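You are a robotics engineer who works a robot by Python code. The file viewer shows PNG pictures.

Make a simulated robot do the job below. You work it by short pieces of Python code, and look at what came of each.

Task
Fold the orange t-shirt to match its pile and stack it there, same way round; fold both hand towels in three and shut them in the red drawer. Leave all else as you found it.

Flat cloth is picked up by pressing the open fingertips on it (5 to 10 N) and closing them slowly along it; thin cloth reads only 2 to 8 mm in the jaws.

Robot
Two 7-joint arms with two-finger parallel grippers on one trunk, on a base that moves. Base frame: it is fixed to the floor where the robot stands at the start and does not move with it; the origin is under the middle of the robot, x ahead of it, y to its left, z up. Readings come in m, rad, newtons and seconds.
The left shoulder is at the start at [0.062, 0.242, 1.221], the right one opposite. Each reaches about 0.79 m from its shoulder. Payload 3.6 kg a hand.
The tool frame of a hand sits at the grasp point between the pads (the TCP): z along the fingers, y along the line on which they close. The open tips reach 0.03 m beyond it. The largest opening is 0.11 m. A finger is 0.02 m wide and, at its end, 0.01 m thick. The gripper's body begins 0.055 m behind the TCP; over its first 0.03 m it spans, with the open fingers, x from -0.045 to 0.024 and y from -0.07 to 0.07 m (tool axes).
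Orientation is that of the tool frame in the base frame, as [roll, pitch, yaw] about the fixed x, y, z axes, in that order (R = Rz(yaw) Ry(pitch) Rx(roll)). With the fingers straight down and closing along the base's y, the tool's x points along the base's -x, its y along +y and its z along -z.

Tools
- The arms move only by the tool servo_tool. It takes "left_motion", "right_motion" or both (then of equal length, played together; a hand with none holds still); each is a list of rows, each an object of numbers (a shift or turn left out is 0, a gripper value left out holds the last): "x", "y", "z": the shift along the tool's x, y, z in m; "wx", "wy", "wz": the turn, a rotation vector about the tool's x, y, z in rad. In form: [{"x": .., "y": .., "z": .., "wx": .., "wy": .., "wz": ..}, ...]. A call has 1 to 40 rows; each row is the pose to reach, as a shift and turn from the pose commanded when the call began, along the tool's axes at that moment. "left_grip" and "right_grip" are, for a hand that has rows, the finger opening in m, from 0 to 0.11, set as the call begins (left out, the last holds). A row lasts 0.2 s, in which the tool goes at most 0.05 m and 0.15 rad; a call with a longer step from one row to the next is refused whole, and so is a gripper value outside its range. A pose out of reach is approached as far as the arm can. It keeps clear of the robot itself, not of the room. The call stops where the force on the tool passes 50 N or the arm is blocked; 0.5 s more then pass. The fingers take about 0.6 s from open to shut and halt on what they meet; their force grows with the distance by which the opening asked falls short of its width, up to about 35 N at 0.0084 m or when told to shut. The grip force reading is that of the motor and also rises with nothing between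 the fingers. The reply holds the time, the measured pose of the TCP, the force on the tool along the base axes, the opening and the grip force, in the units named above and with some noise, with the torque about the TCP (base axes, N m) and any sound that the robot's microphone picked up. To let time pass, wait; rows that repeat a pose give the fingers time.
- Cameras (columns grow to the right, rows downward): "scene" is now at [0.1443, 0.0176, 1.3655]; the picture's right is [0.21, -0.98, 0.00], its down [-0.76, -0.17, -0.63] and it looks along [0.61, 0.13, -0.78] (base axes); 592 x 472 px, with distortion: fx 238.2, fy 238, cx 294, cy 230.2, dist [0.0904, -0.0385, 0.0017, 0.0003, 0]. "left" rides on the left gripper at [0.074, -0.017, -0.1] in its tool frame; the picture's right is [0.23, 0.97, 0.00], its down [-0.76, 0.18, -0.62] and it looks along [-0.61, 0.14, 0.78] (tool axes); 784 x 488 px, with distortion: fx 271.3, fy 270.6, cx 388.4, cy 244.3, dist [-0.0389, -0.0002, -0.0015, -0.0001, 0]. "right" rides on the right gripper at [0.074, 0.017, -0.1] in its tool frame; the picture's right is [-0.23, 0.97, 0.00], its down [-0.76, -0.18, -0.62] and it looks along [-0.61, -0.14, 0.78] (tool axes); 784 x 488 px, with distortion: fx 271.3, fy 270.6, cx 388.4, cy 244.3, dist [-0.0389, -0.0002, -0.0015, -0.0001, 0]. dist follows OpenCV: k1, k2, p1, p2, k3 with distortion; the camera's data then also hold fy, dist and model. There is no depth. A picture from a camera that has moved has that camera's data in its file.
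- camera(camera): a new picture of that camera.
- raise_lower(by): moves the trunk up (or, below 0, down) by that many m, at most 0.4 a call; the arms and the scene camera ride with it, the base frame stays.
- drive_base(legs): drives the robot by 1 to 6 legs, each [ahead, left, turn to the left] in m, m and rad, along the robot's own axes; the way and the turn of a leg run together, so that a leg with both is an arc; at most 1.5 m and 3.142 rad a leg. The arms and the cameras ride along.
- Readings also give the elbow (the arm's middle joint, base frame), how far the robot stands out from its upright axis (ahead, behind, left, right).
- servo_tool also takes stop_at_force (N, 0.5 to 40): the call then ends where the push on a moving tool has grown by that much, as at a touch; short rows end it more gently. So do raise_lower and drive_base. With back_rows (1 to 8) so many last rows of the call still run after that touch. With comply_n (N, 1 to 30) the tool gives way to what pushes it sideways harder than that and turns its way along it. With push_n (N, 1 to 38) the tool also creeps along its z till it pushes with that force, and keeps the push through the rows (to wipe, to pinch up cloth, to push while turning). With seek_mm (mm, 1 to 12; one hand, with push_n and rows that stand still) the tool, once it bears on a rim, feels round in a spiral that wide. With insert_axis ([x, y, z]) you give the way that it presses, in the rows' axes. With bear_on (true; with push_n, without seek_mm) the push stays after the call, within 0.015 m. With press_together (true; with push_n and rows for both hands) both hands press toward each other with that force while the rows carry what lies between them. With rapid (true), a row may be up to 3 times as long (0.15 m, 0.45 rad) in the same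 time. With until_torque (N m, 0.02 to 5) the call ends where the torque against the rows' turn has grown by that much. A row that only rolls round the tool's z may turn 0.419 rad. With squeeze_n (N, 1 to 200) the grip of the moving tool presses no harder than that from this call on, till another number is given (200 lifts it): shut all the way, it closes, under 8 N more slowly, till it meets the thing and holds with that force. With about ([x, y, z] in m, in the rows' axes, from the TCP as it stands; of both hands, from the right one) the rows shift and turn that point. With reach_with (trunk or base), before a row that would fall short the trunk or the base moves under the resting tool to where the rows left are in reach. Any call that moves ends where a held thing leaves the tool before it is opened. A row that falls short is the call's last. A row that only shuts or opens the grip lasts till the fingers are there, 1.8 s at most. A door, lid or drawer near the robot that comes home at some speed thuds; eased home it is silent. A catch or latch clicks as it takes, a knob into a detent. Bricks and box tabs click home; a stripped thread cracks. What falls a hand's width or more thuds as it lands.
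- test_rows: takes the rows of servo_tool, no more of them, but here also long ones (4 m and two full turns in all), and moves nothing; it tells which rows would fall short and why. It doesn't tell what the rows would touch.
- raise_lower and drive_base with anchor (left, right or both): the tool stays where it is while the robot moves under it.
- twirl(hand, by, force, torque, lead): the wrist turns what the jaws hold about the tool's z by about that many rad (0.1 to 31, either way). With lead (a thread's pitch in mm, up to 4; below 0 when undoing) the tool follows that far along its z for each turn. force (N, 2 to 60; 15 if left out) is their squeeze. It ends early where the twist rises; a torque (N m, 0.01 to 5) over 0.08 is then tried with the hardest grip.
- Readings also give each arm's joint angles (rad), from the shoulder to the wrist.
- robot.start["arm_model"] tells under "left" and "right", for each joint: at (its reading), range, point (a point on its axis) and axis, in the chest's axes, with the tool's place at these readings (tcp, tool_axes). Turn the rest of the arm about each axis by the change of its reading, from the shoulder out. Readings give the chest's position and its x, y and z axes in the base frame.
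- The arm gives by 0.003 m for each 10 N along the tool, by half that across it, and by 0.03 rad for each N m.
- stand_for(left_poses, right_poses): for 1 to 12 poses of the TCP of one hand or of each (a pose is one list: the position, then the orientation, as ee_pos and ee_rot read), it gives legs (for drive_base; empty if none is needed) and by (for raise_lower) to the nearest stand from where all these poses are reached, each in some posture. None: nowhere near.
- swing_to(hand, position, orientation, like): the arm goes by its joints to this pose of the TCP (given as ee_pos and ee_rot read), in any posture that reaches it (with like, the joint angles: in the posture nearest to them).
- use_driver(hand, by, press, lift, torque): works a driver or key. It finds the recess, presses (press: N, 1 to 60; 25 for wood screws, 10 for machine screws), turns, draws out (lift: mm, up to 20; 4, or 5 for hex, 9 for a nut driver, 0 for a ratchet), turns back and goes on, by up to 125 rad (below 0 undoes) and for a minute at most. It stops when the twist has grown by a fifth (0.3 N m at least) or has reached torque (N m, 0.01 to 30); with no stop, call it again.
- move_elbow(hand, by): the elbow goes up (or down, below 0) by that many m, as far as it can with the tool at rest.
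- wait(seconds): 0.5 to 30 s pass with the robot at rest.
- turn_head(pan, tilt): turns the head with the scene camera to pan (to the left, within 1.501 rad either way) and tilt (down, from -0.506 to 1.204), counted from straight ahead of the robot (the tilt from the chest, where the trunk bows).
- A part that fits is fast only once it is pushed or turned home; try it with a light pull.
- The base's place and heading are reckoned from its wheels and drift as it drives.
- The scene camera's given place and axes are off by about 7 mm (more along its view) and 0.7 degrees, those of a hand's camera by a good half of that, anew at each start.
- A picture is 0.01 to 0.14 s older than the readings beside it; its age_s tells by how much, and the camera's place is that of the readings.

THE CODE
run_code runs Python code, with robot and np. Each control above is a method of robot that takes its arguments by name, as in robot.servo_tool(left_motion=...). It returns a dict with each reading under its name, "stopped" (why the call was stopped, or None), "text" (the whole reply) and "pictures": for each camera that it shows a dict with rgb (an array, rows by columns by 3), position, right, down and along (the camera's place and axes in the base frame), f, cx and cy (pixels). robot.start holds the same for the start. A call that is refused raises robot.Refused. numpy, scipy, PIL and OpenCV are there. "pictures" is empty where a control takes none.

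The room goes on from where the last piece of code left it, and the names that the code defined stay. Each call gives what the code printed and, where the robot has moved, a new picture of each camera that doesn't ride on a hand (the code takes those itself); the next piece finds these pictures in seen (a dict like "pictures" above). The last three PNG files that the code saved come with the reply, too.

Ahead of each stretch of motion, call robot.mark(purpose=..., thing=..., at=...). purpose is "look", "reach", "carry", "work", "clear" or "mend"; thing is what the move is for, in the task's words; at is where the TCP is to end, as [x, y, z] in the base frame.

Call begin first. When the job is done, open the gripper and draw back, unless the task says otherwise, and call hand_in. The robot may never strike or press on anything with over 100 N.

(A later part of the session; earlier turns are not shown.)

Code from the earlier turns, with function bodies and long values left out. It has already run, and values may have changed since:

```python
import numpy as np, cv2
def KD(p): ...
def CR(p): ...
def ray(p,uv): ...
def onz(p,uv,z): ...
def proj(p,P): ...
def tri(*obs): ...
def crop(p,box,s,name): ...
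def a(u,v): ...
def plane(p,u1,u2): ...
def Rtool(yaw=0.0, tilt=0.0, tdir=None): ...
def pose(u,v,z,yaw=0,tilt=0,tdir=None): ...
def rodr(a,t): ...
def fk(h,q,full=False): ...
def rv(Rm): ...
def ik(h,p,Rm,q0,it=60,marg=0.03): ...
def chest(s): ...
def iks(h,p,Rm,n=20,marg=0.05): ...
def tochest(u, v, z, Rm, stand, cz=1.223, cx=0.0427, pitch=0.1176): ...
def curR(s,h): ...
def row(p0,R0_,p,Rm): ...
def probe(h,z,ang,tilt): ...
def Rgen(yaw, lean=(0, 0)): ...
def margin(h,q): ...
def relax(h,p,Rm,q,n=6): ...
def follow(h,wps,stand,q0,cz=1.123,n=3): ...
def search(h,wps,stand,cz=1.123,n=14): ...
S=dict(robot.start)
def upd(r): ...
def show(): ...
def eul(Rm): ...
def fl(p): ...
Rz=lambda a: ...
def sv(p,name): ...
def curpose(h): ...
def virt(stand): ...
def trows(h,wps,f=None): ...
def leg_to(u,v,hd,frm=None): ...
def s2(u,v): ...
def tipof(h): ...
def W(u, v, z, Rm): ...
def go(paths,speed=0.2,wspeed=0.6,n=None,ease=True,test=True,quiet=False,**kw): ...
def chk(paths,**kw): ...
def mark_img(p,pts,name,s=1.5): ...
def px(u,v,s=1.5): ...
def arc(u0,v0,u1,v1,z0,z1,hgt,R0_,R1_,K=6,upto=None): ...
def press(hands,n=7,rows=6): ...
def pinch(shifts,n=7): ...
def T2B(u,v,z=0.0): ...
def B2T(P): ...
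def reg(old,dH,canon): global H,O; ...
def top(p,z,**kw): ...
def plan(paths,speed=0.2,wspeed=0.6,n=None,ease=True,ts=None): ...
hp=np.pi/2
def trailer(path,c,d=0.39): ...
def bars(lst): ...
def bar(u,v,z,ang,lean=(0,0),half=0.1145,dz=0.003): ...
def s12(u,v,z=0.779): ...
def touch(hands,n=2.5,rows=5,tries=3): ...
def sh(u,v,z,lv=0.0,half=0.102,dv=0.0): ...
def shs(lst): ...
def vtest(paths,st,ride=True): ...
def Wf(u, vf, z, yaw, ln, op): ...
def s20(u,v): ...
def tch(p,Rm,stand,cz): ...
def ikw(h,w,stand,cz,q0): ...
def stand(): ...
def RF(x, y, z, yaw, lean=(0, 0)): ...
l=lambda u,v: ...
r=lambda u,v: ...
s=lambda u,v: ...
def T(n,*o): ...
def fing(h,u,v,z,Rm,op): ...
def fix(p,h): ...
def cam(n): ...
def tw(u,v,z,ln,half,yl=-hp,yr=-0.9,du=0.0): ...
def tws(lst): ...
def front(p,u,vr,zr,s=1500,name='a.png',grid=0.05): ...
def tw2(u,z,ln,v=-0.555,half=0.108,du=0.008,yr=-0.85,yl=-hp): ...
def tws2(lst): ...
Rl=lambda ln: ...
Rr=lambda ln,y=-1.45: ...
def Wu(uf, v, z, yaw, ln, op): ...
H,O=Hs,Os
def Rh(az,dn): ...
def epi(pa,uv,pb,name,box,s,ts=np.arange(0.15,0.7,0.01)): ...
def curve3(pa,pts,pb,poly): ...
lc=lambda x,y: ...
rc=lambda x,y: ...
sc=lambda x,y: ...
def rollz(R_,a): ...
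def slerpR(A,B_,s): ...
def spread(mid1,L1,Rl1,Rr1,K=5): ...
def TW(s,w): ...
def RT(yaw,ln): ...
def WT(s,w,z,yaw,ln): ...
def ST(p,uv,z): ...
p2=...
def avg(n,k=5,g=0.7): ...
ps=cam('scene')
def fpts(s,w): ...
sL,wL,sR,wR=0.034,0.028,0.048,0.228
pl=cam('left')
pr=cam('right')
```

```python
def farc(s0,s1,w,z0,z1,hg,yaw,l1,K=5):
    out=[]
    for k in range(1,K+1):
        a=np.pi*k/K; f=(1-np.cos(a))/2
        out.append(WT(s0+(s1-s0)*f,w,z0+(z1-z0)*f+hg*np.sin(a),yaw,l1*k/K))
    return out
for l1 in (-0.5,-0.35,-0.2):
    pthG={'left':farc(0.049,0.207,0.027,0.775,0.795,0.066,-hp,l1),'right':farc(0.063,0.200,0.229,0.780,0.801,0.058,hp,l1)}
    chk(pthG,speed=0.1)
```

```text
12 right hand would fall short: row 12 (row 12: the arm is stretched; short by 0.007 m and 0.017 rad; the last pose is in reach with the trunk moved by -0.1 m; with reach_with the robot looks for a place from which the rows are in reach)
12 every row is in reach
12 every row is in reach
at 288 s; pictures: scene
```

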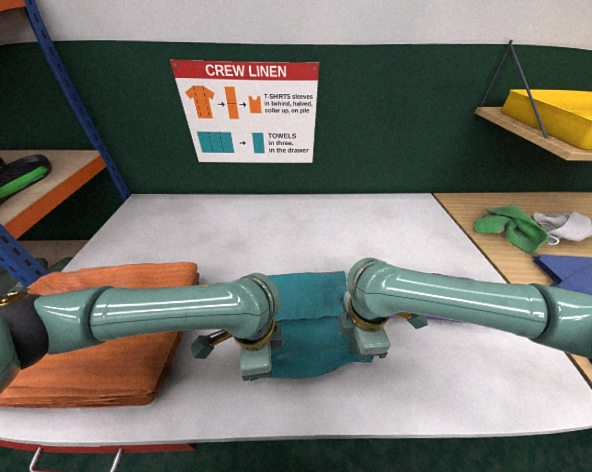

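```python
l1=-0.33
pthG={'left':farc(0.049,0.207,0.027,0.775,0.795,0.066,-hp,l1),'right':farc(0.063,0.200,0.229,0.780,0.801,0.058,hp,l1)}
robot.mark(purpose='work',thing='teal hand towel',at=fl(pthG['left'][-1][0]))
go(pthG,speed=0.1)
ps=cam('scene'); pl=cam('left'); pr=cam('right')
top(ps,0.782,ur=(0.82,1.18),vr=(-0.5,0.0),s=2000,grid=0.05,name='a.png'); crop(pl,(150,30,650,330),3,'l.png'); crop(pr,(130,30,630,330),3,'r.png')
```

```text
t 290.7 stop None stand [ 0.472 -0.233] -0.015 chest [0.565, -0.0804, 1.1515] pitch 0.181
  left [ 1.0205 -0.1528  0.8205] F [0.3, -1.2, 0.0] open 0.004 34.8 q [ 1.37  0.15 -1.33  0.91  2.12 -2.1  -0.01] elb [0.85 0.03 1.04]
  right [ 1.0325 -0.3552  0.8273] F [-0.3, 0.4, 0.3] open 0.004 34.8 q [ 1.45  0.17 -1.45  0.84  2.19 -2.1  -0.29] elb [ 0.85 -0.5   1.06]
  >> ["left joints allow a turn about the tool's z of: [3.142, -3.316]", "right joints allow a turn about the tool's z of: [3.665, -2.793]"]
  tips [ 1.0109 -0.1537  0.7921] [ 1.0229 -0.3562  0.7989]
at 291 s; pictures: scene, a.png, l.png, r.png
```

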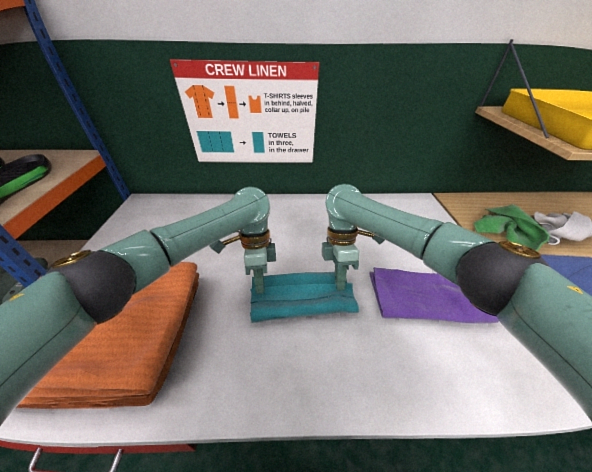

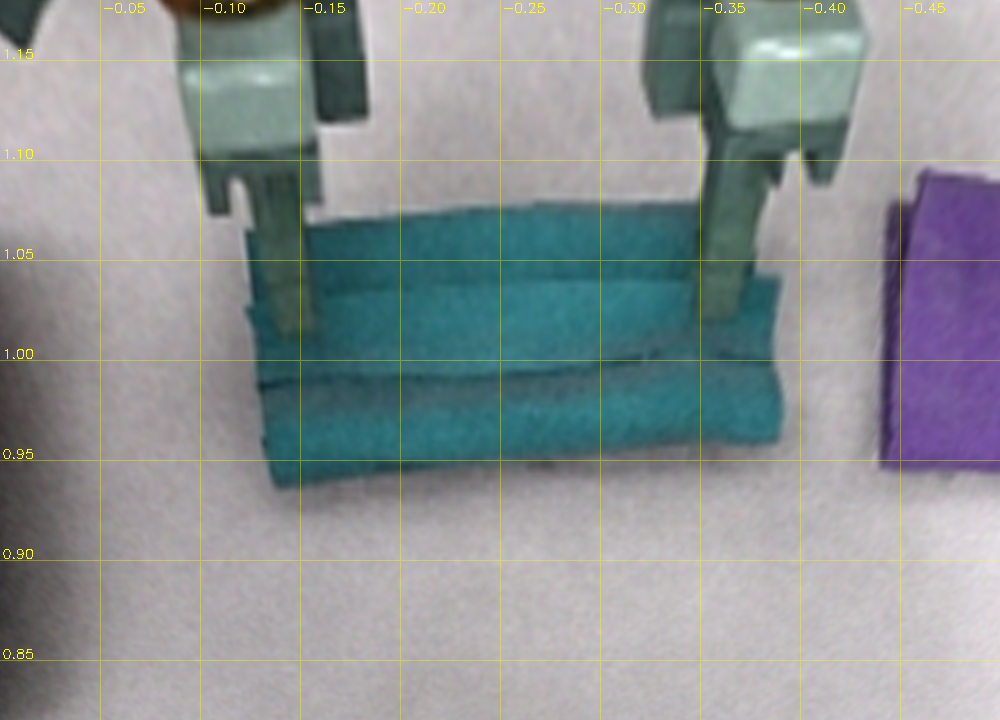

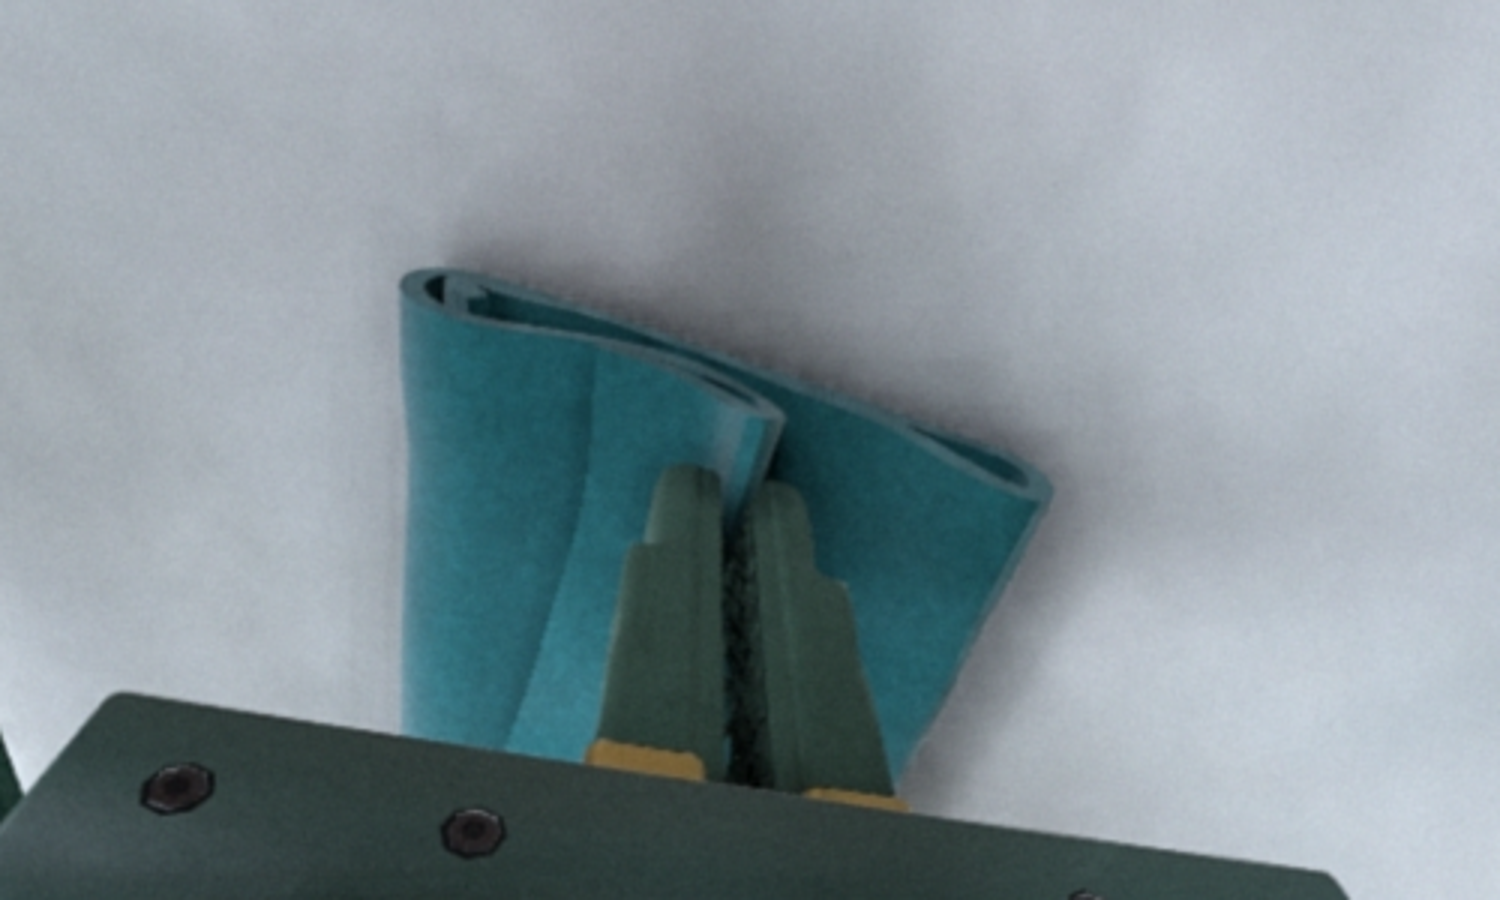

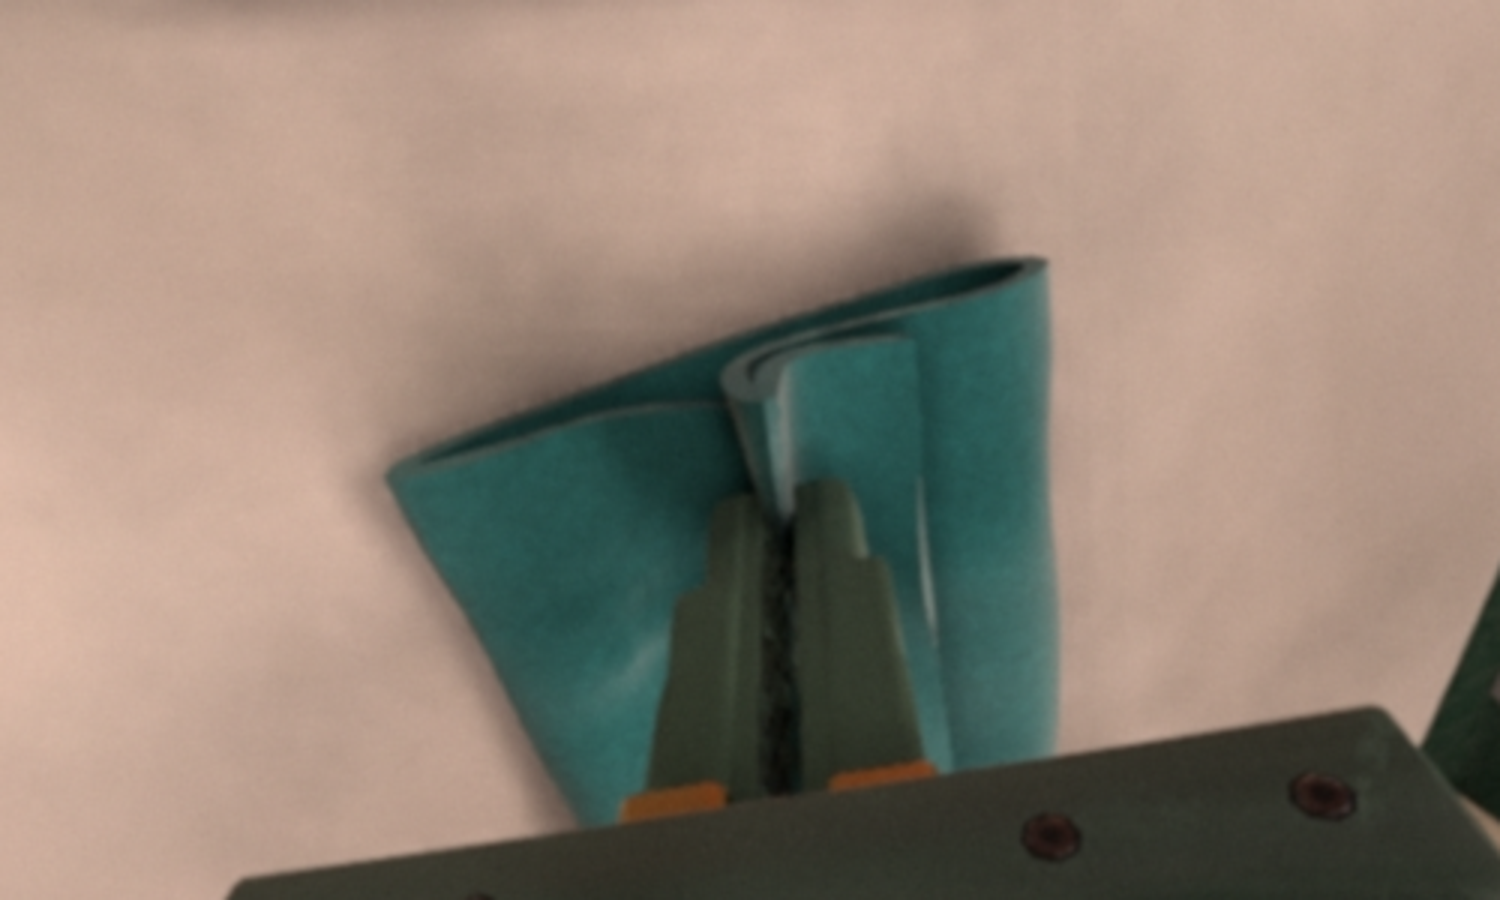

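```python
def WuT(s,w,z,yaw,ln,op):
    Rm=RT(yaw,ln); y=Rm[:,1]; y=y if (Rz(-H)@y)[0]>0 else -y
    return (T2B(*TW(s,w),z)+(op/2+0.005)*y-0.03*Rm[:,2],Rm)
op=0.024
pp={'left':[WuT(0.196,0.027,0.792,-hp,-0.1,op),WuT(0.206,0.027,0.788,-hp,0.12,op),WuT(0.222,0.027,0.7865,-hp,0.28,op)],
    'right':[WuT(0.190,0.229,0.800,hp,-0.1,op),WuT(0.200,0.229,0.796,hp,0.12,op),WuT(0.216,0.229,0.794,hp,0.28,op)]}
robot.mark(purpose='work',thing='teal hand towel',at=fl(WuT(0.26,0.027,0.785,-hp,0.35,op)[0]))
go(pp,speed=0.06,wspeed=0.45,left_grip=op,right_grip=op)
ps=cam('scene'); pl=cam('left'); pr=cam('right')
top(ps,0.782,ur=(0.82,1.18),vr=(-0.5,0.0),s=2000,grid=0.05,name='a.png'); crop(pl,(150,30,650,330),3,'l.png'); crop(pr,(130,30,630,330),3,'r.png')
```

```text
t 292.6 stop None stand [ 0.472 -0.233] -0.015 chest [0.5649, -0.0805, 1.1515] pitch 0.181
  left [ 1.0322 -0.1517  0.8209] F [-0.1, 0.1, 0.3] open 0.024 0.4 q [ 1.3   0.37 -1.39  1.52  1.44 -1.76  0.22] elb [0.83 0.09 1.02]
  right [ 1.0457 -0.3536  0.8268] F [-0.2, 0.3, 0.5] open 0.024 0.2 q [ 1.35  0.46 -1.42  1.52  1.46 -1.61 -0.13] elb [ 0.82 -0.59  1.04]
  >> ["left joints allow a turn about the tool's z of: [3.142, -2.793]", "right joints allow a turn about the tool's z of: [3.142, -2.793]"]
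  tips [ 1.0403 -0.1509  0.792 ] [ 1.0539 -0.3527  0.798 ]
at 293 s; pictures: scene, a.png, l.png, r.png
```

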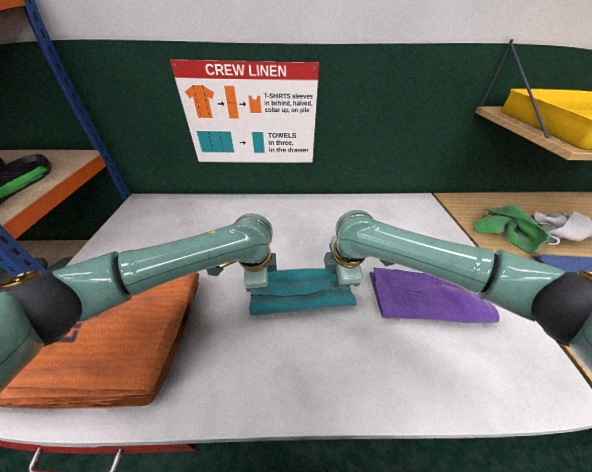

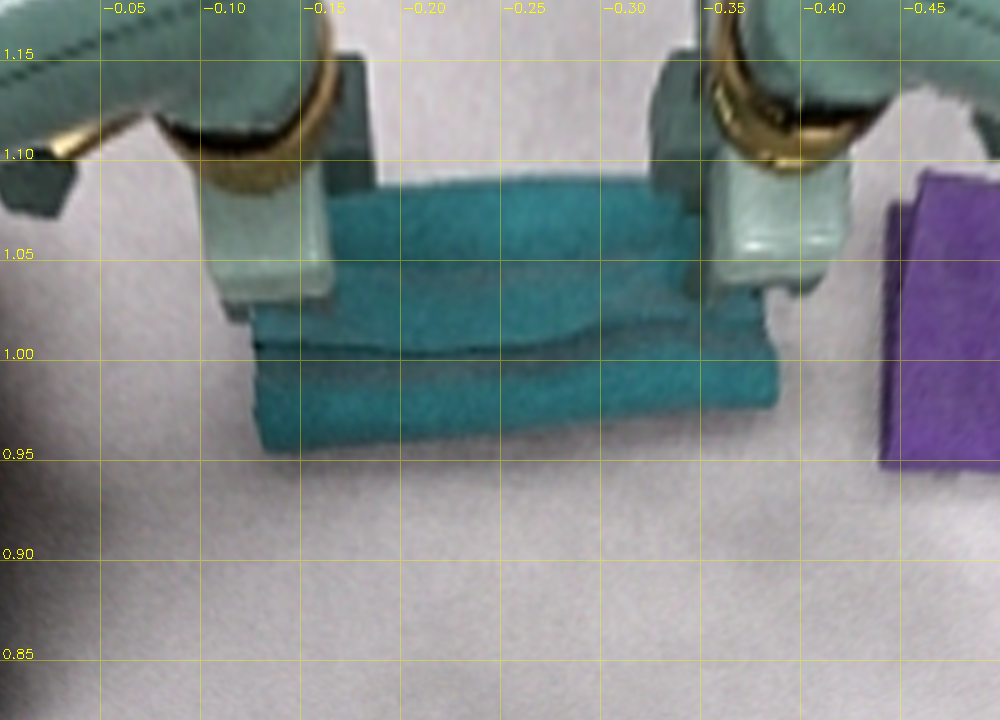

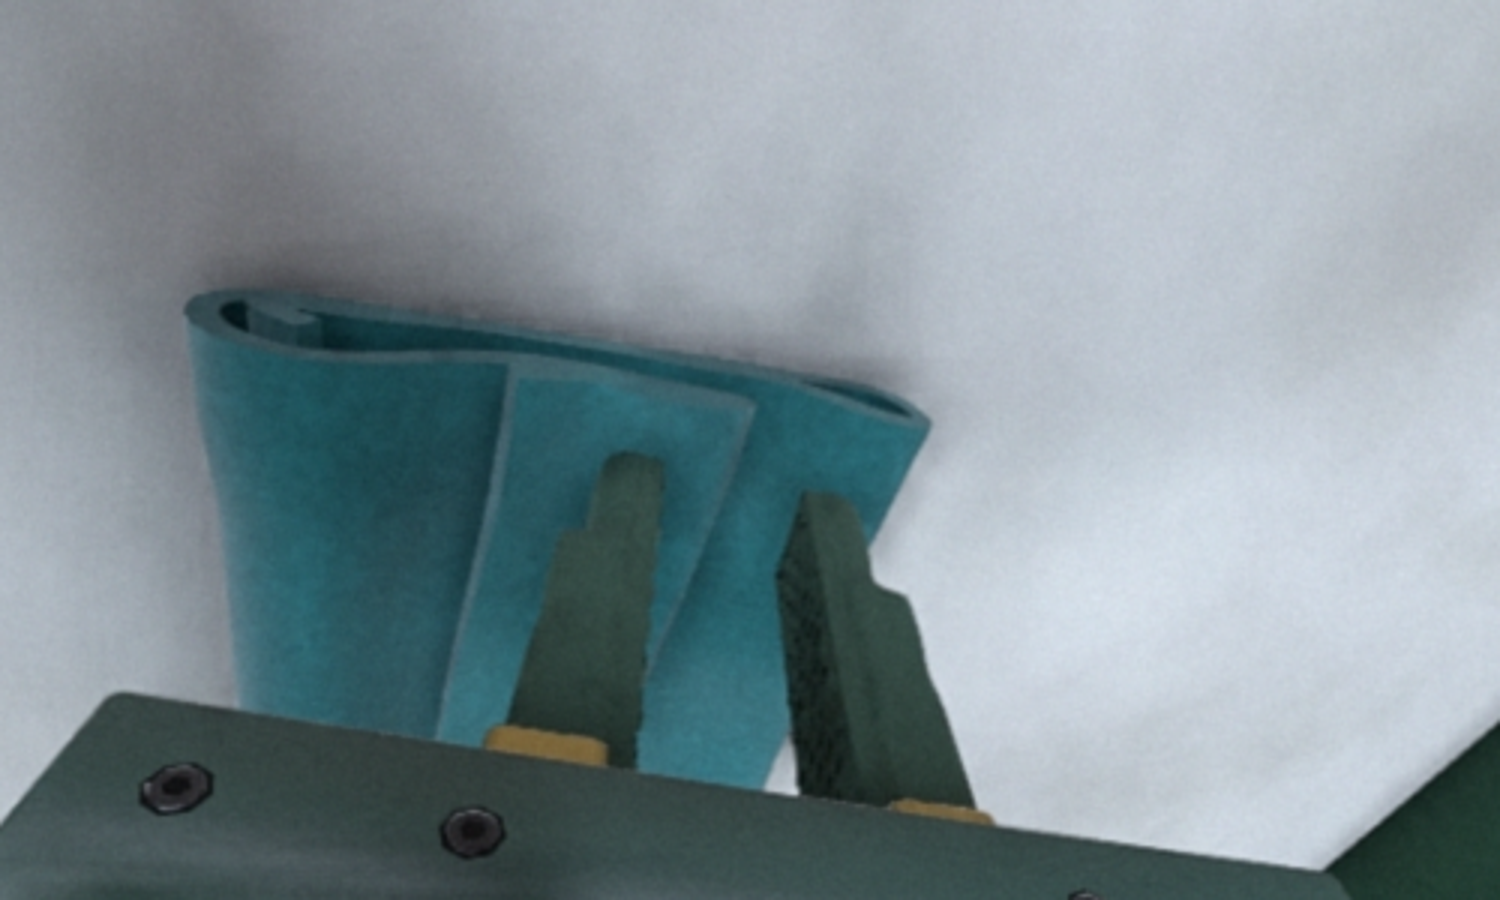

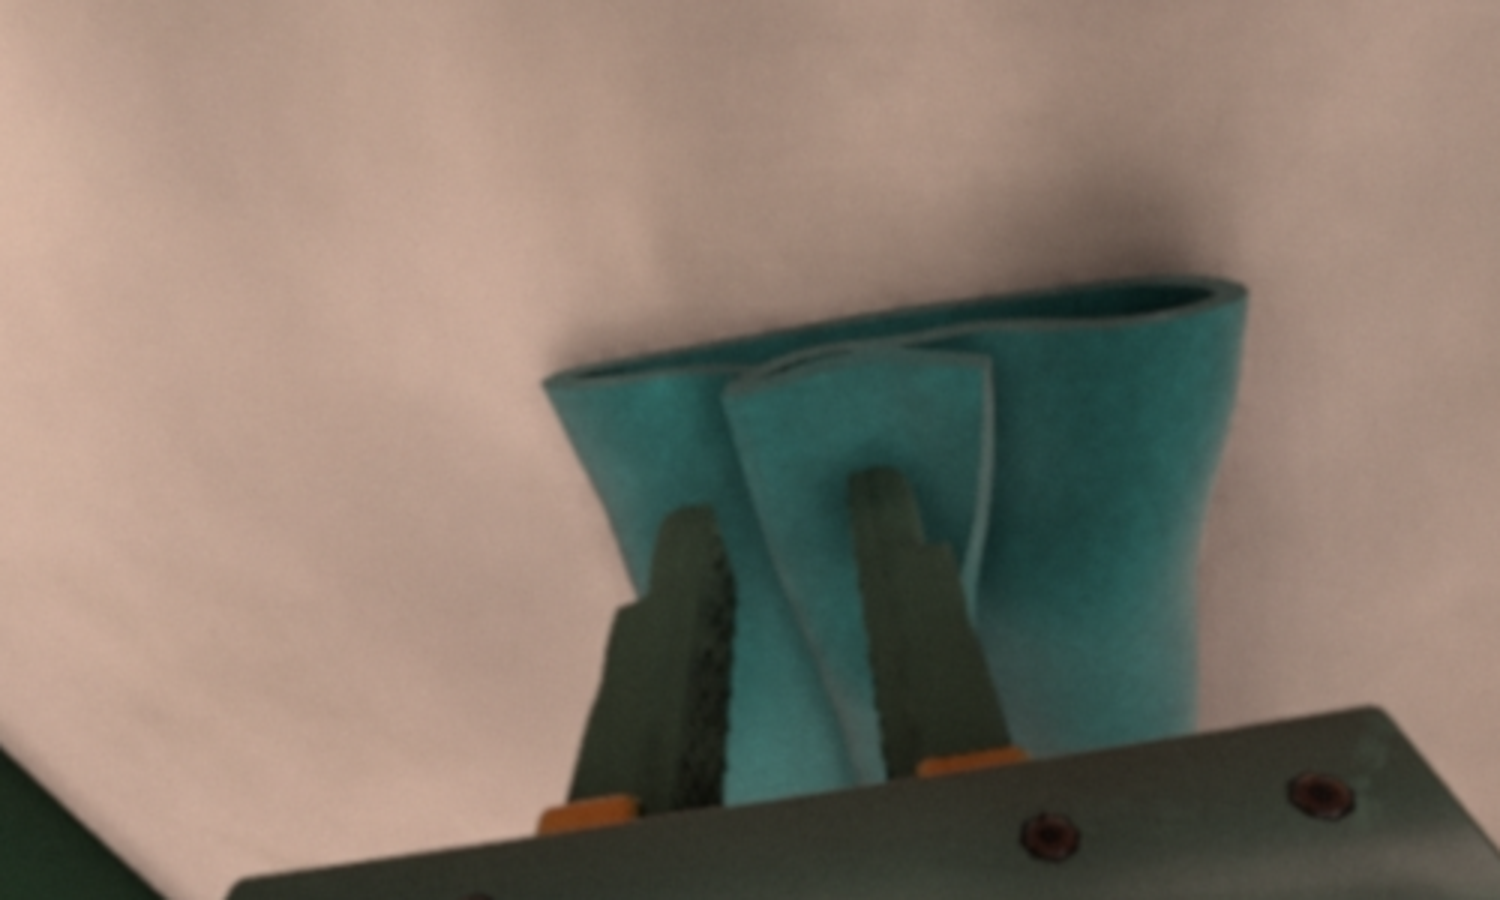

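```python
pp={'left':[WuT(0.224,0.027,0.803,-hp,0.25,op),WT(0.215,0.027,0.83,-hp,0.15)],
    'right':[WuT(0.218,0.229,0.81,hp,0.25,op),WT(0.21,0.229,0.835,hp,0.15)]}
robot.mark(purpose='mend',thing='teal hand towel',at=fl(pp['left'][-1][0]))
go(pp,speed=0.08,wspeed=0.45)
ps=cam('scene'); pl=cam('left'); pr=cam('right')
top(ps,0.782,ur=(0.82,1.18),vr=(-0.5,0.0),s=2000,grid=0.05,name='a.png'); crop(pl,(150,30,650,330),3,'l.png'); crop(pr,(130,30,630,330),3,'r.png')
```

```text
t 294.1 stop None stand [ 0.472 -0.233] -0.015 chest [0.5652, -0.0803, 1.1514] pitch 0.182
  left [ 1.0132 -0.1536  0.859 ] F [0.0, 0.0, -0.4] open 0.024 0.2 q [ 1.38  0.38 -1.38  1.56  1.69 -1.91  0.29] elb [0.84 0.1  1.04]
  right [ 1.0285 -0.3561  0.8644] F [0.1, 0.5, -0.3] open 0.024 0.1 q [ 1.44  0.47 -1.42  1.54  1.73 -1.78 -0.06] elb [ 0.83 -0.59  1.06]
  >> ["left joints allow a turn about the tool's z of: [3.316, -2.793]", "right joints allow a turn about the tool's z of: [3.142, -2.967]"]
  tips [ 1.0178 -0.1532  0.8294] [ 1.0329 -0.3558  0.8347]
at 294 s; pictures: scene, a.png, l.png, r.png
```

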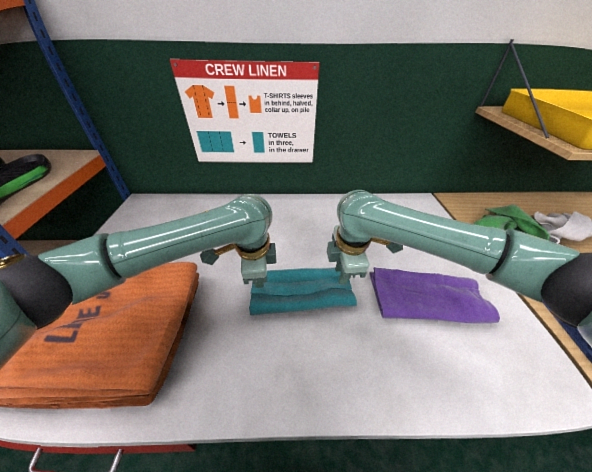

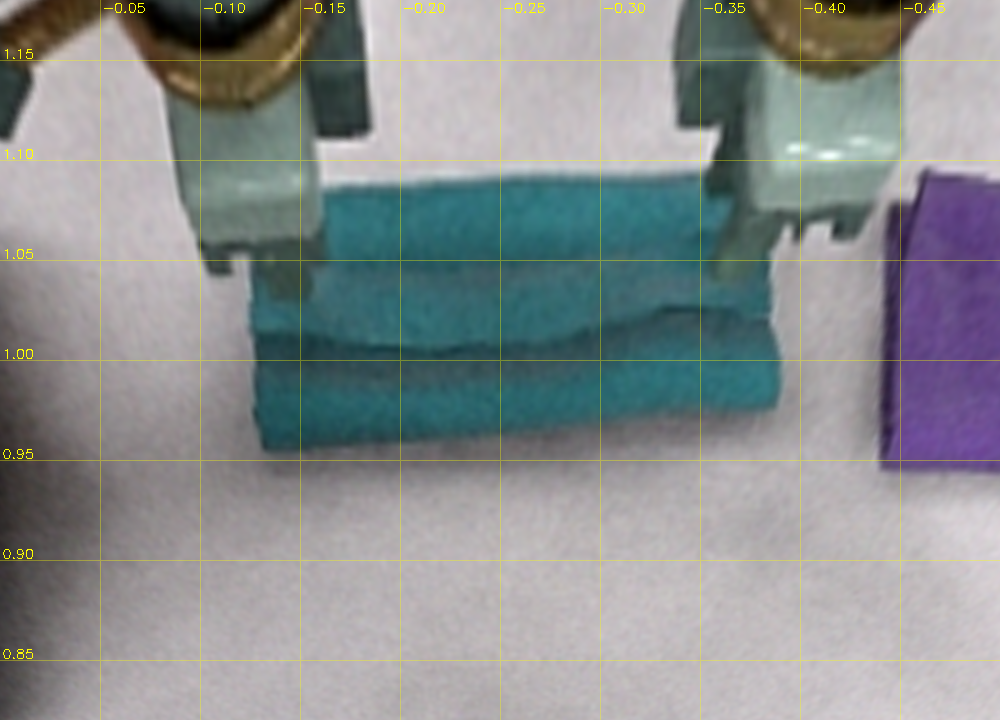

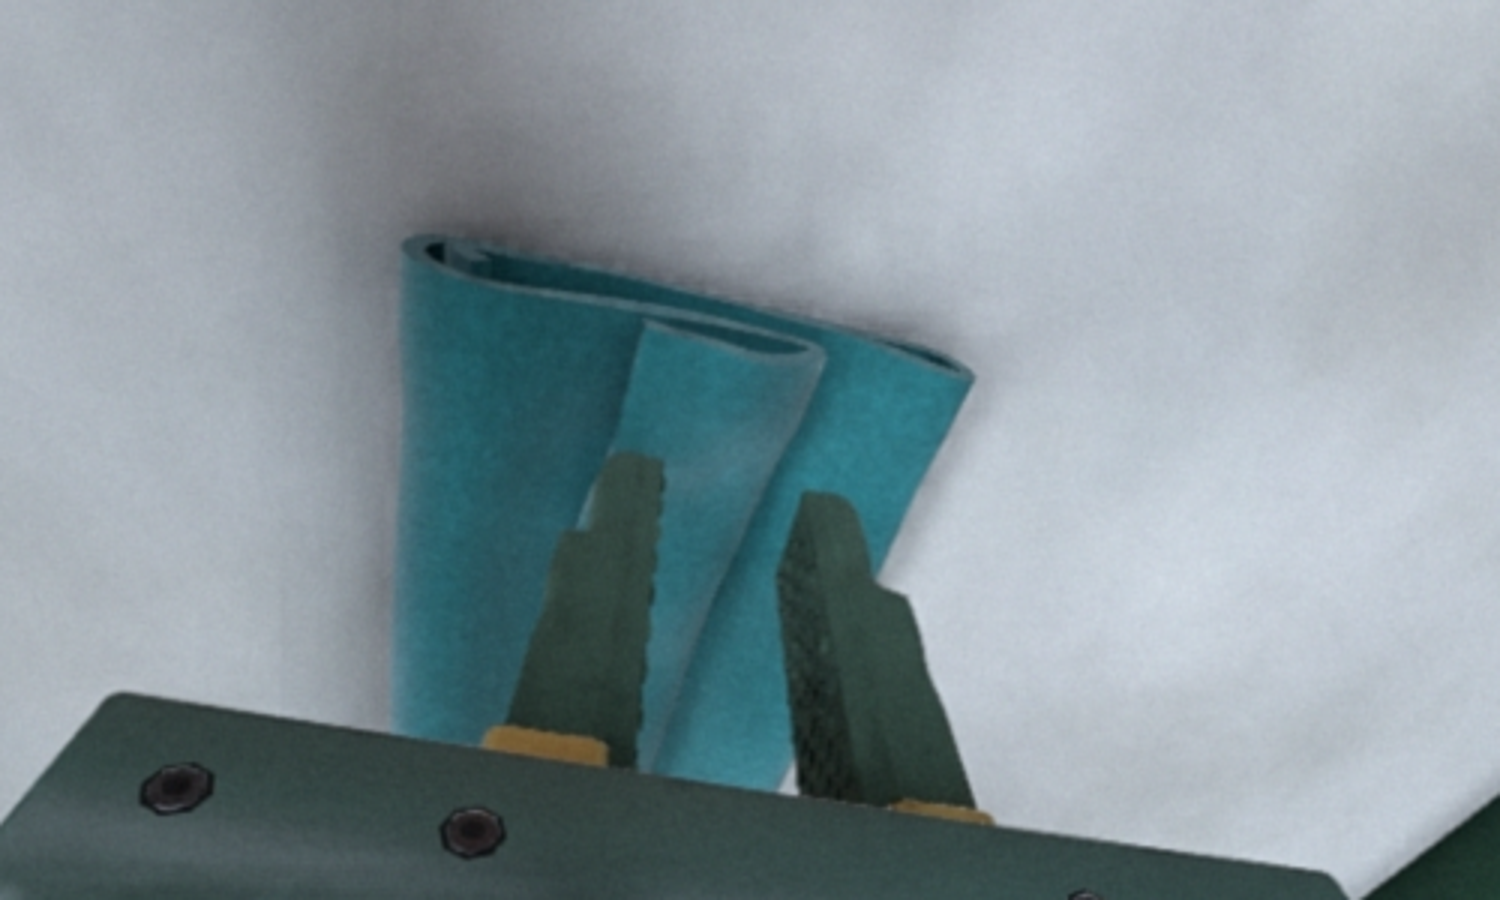

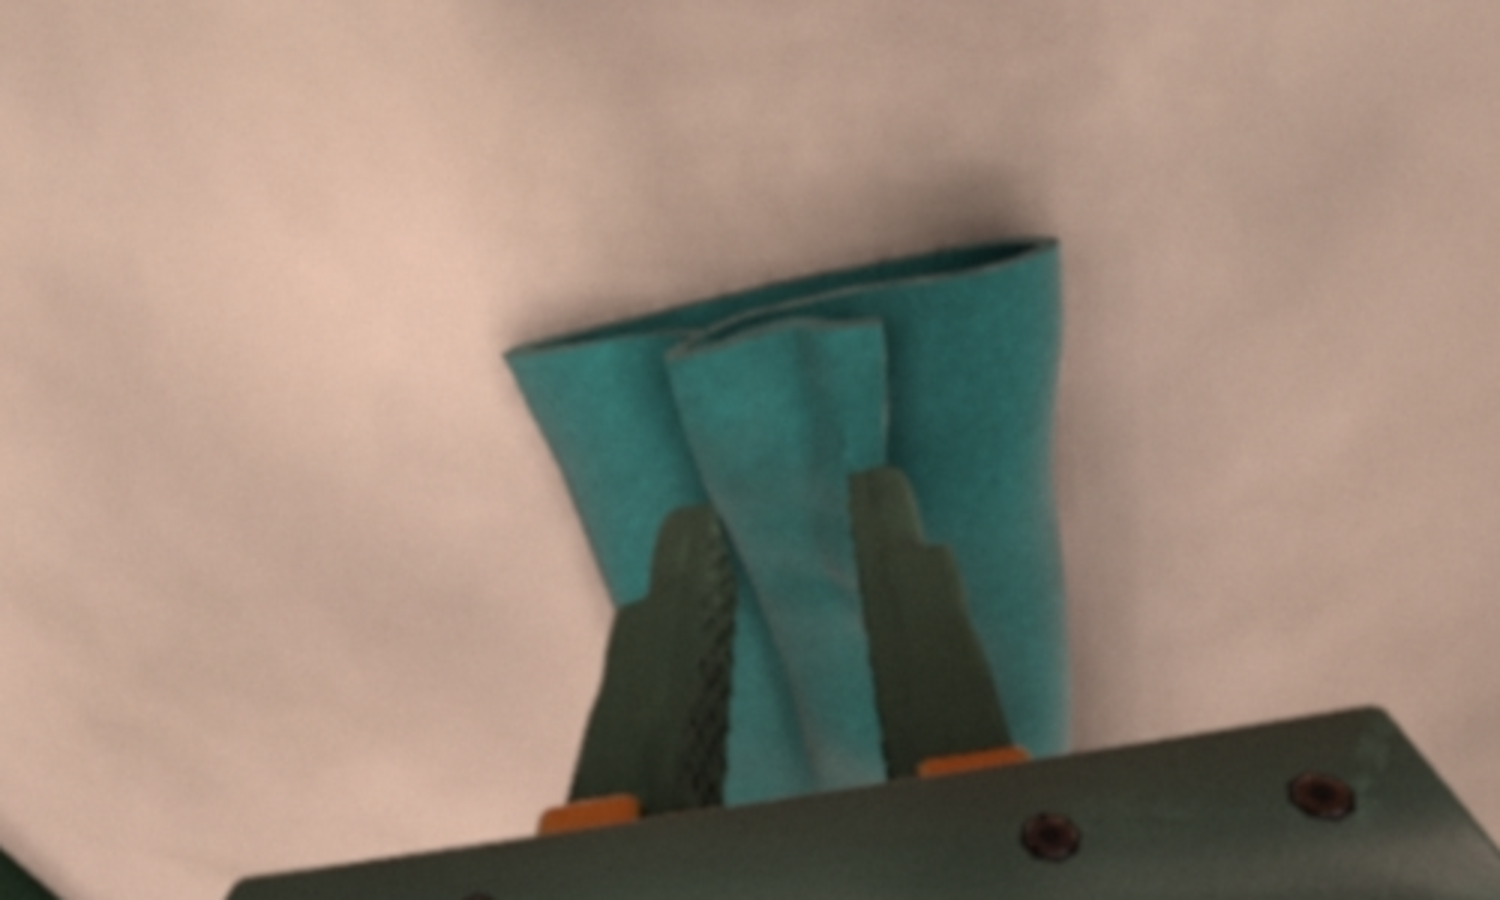

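```python
l3=lambda x,y:(150+x/3,30+y/3); r3=lambda x,y:(130+x/3,30+y/3)
for nm,uv,z in [('near fold',(402,250),0.782),('near fold',(398,420),0.785),('lip corner',(645,322),0.79),('lip',(620,430),0.79),('lip',(585,515),0.79),('crest',(826,355),0.785),('far',(975,377),0.777)]: print('L',nm,ST(pl,l3(*uv),z))
for nm,uv,z in [('near fold',(1058,242),0.79),('near fold',(1058,420),0.795),('lip corner',(882,320),0.796),('lip',(886,440),0.8),('crest',(668,355),0.795),('far',(503,354),0.784)]: print('R',nm,ST(pr,r3(*uv),z))
for uv in [(250,313),(251,293),(290,296),(340,289),(356,305)]: print(ST(ps,uv,0.79))
```

```text
L near fold [0.153 0.   ]
L near fold [0.153 0.034]
L lip corner [0.2   0.003]
L lip [0.199 0.027]
L lip [0.195 0.049]
L crest [0.241 0.005]
L far [0.282 0.005]
R near fold [0.159 0.262]
R near fold [0.161 0.229]
R lip corner [0.194 0.256]
R lip [0.196 0.232]
R crest [0.239 0.257]
R far [0.282 0.261]
[0.154 0.001]
[0.208 0.002]
[0.188 0.098]
[0.195 0.227]
[0.147 0.253]
at 294 s; pictures: none, as the robot has not moved
```

```python
pp={'left':[WT(0.183,0.036,0.815,-hp,0.06),WT(0.180,0.04,0.784,-hp,0.04)],'right':[WT(0.184,0.222,0.82,hp,0.06),WT(0.181,0.22,0.790,hp,0.04)]}
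robot.mark(purpose='mend',thing='teal hand towel',at=fl(pp['left'][-1][0]))
go(pp,speed=0.06,wspeed=0.45,left_grip=0.0,right_grip=0.0,quiet=True)
press(['left','right'],n=3,rows=5)
pl=cam('left'); pr=cam('right'); crop(pl,(150,30,650,330),3,'l.png'); crop(pr,(130,30,630,330),3,'r.png')
```

```text
t 298.2 stop None stand [ 0.472 -0.233] -0.015 chest [0.5647, -0.0805, 1.1515] pitch 0.181
  left [ 0.9831 -0.1697  0.8115] F [-0.3, -0.2, 2.8] open 0.0007 0.0 q [ 1.3   0.34 -1.4   1.51  1.7  -1.86  0.28] elb [0.84 0.08 1.02]
  right [ 1.0007 -0.3483  0.8179] F [-0.4, 0.0, 2.3] open 0.0 0.1 q [ 1.36  0.44 -1.46  1.51  1.74 -1.77 -0.07] elb [ 0.83 -0.58  1.04]
  >> ["left joints allow a turn about the tool's z of: [3.316, -2.793]", "right joints allow a turn about the tool's z of: [3.142, -2.967]"]
  tips [ 0.9843 -0.1698  0.7815] [ 1.002  -0.3482  0.7879]
at 298 s; pictures: scene, l.png, r.png
```

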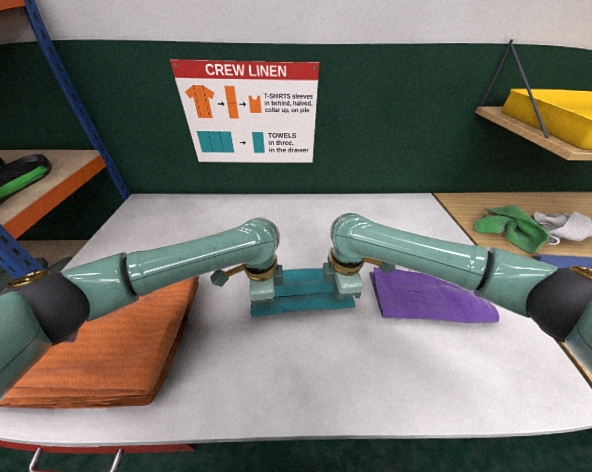

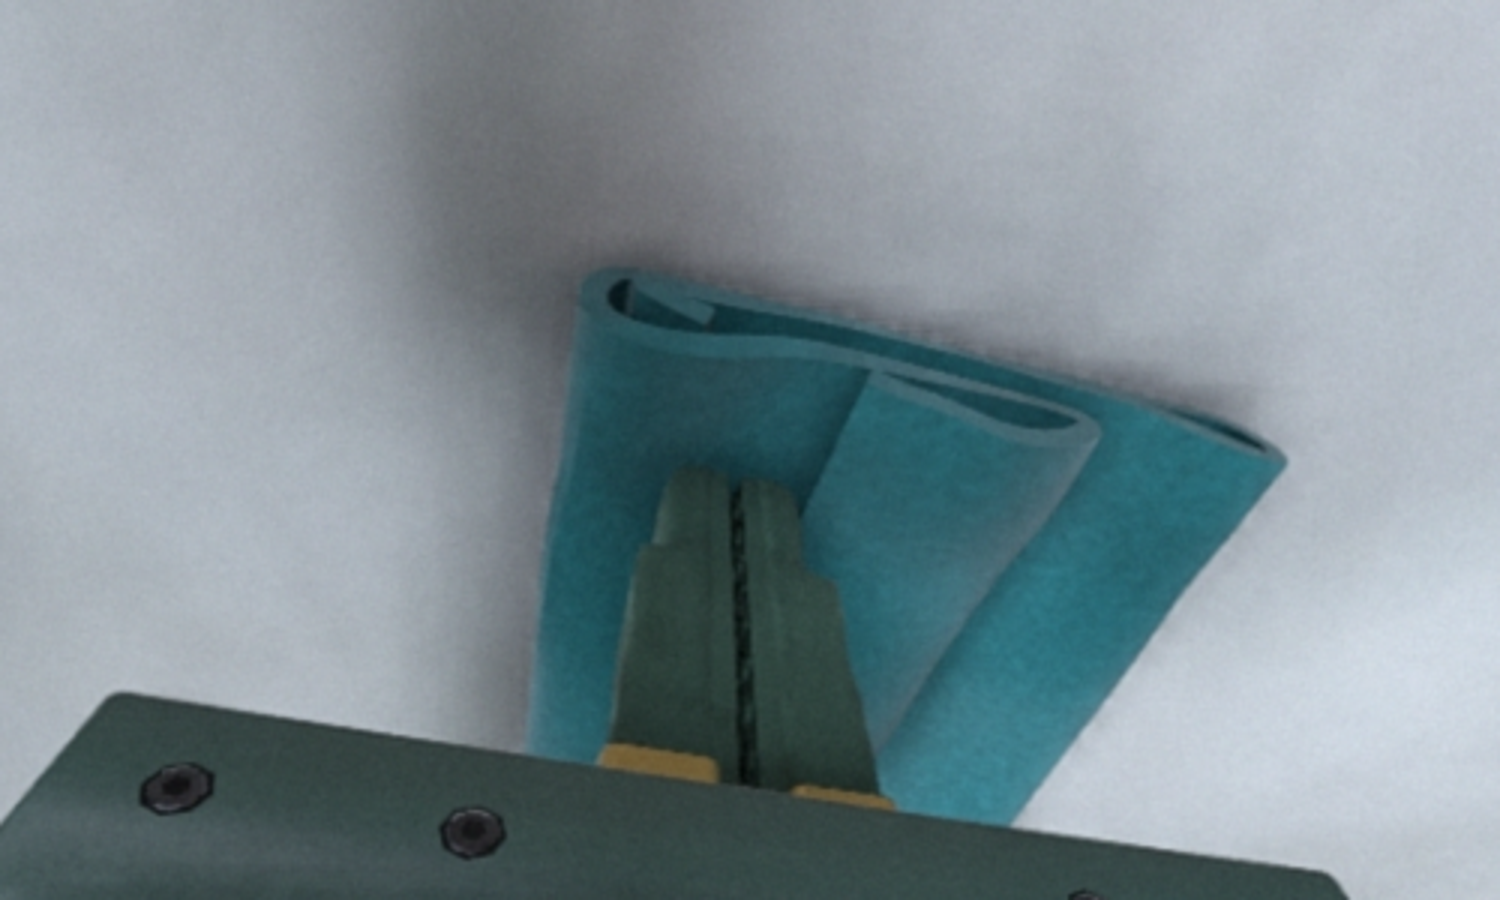

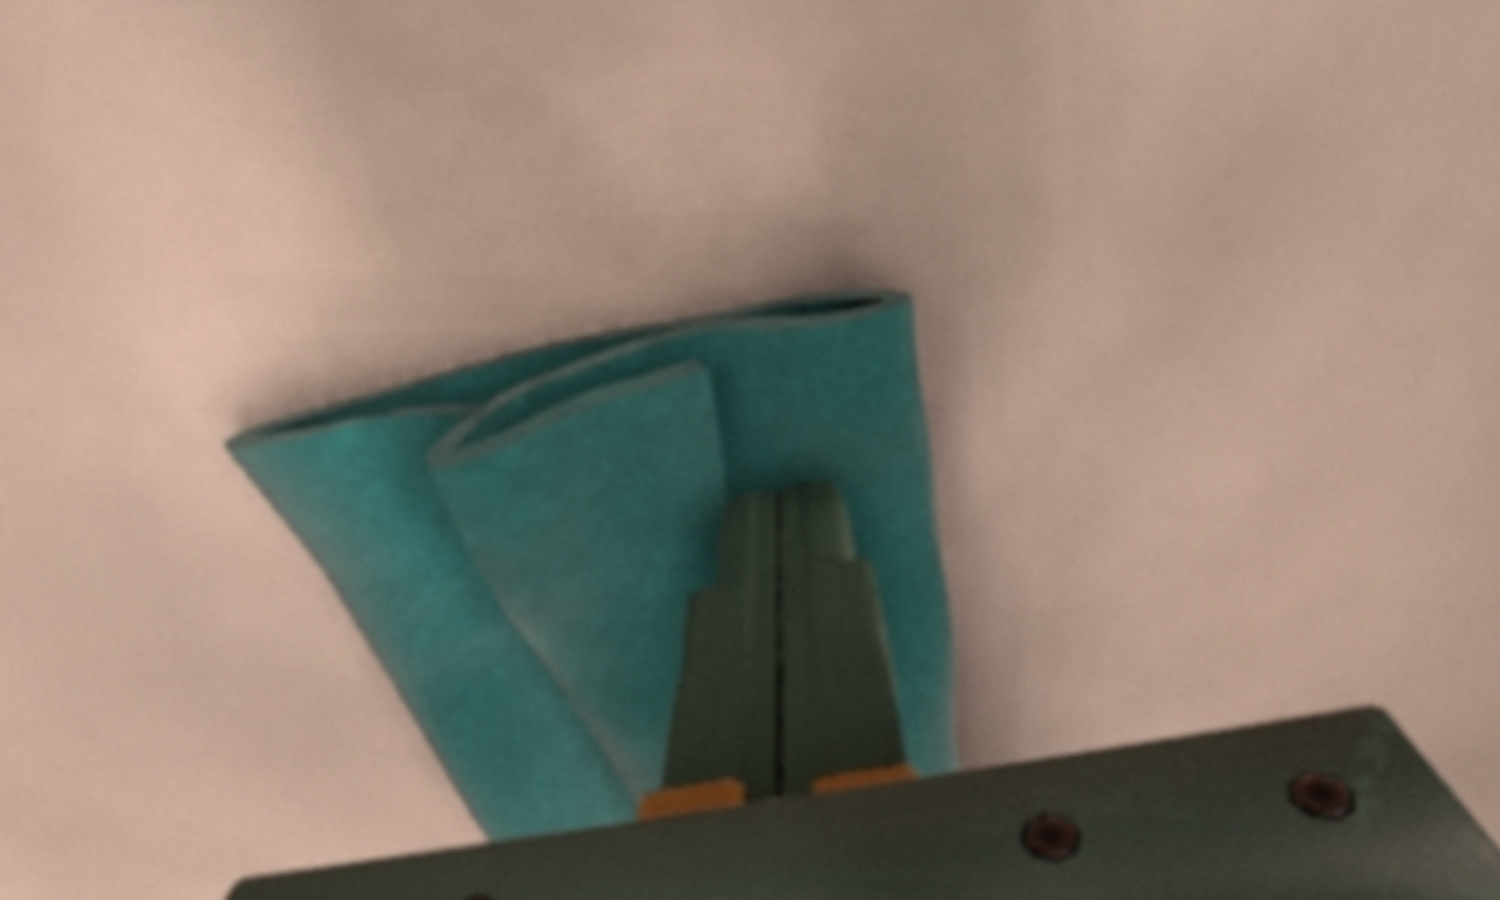

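```python
def spreadstep(o,ln,zl,zr,n=2):
    pp={'left':[WuT(0.175,0.04,zl,-hp,ln,o)],'right':[WuT(0.176,0.22,zr,hp,ln,o)]}
    go(pp,n=n,left_grip=o,right_grip=o)
spreadstep(0.036,0.06,0.7803,0.7868)
pl=cam('left'); pr=cam('right'); crop(pl,(150,30,650,330),3,'l.png'); crop(pr,(130,30,630,330),3,'r.png')
```

```text
t 299.0 stop None stand [ 0.472 -0.233] -0.015 chest [0.5646, -0.0804, 1.1515] pitch 0.181
  left [ 0.9992 -0.1684  0.8118] F [-1.0, -0.5, 2.6] open 0.0356 0.1 q [ 1.31  0.32 -1.4   1.45  1.68 -1.85  0.23] elb [0.84 0.08 1.02]
  right [ 1.0177 -0.3466  0.8187] F [-0.9, 0.0, 2.3] open 0.0359 0.0 q [ 1.37  0.41 -1.44  1.43  1.73 -1.76 -0.13] elb [ 0.83 -0.57  1.04]
  >> ["left joints allow a turn about the tool's z of: [3.142, -2.793]", "right joints allow a turn about the tool's z of: [3.142, -2.793]"]
  tips [ 1.0009 -0.1682  0.7818] [ 1.0194 -0.3464  0.7887]
at 299 s; pictures: scene, l.png, r.png
```

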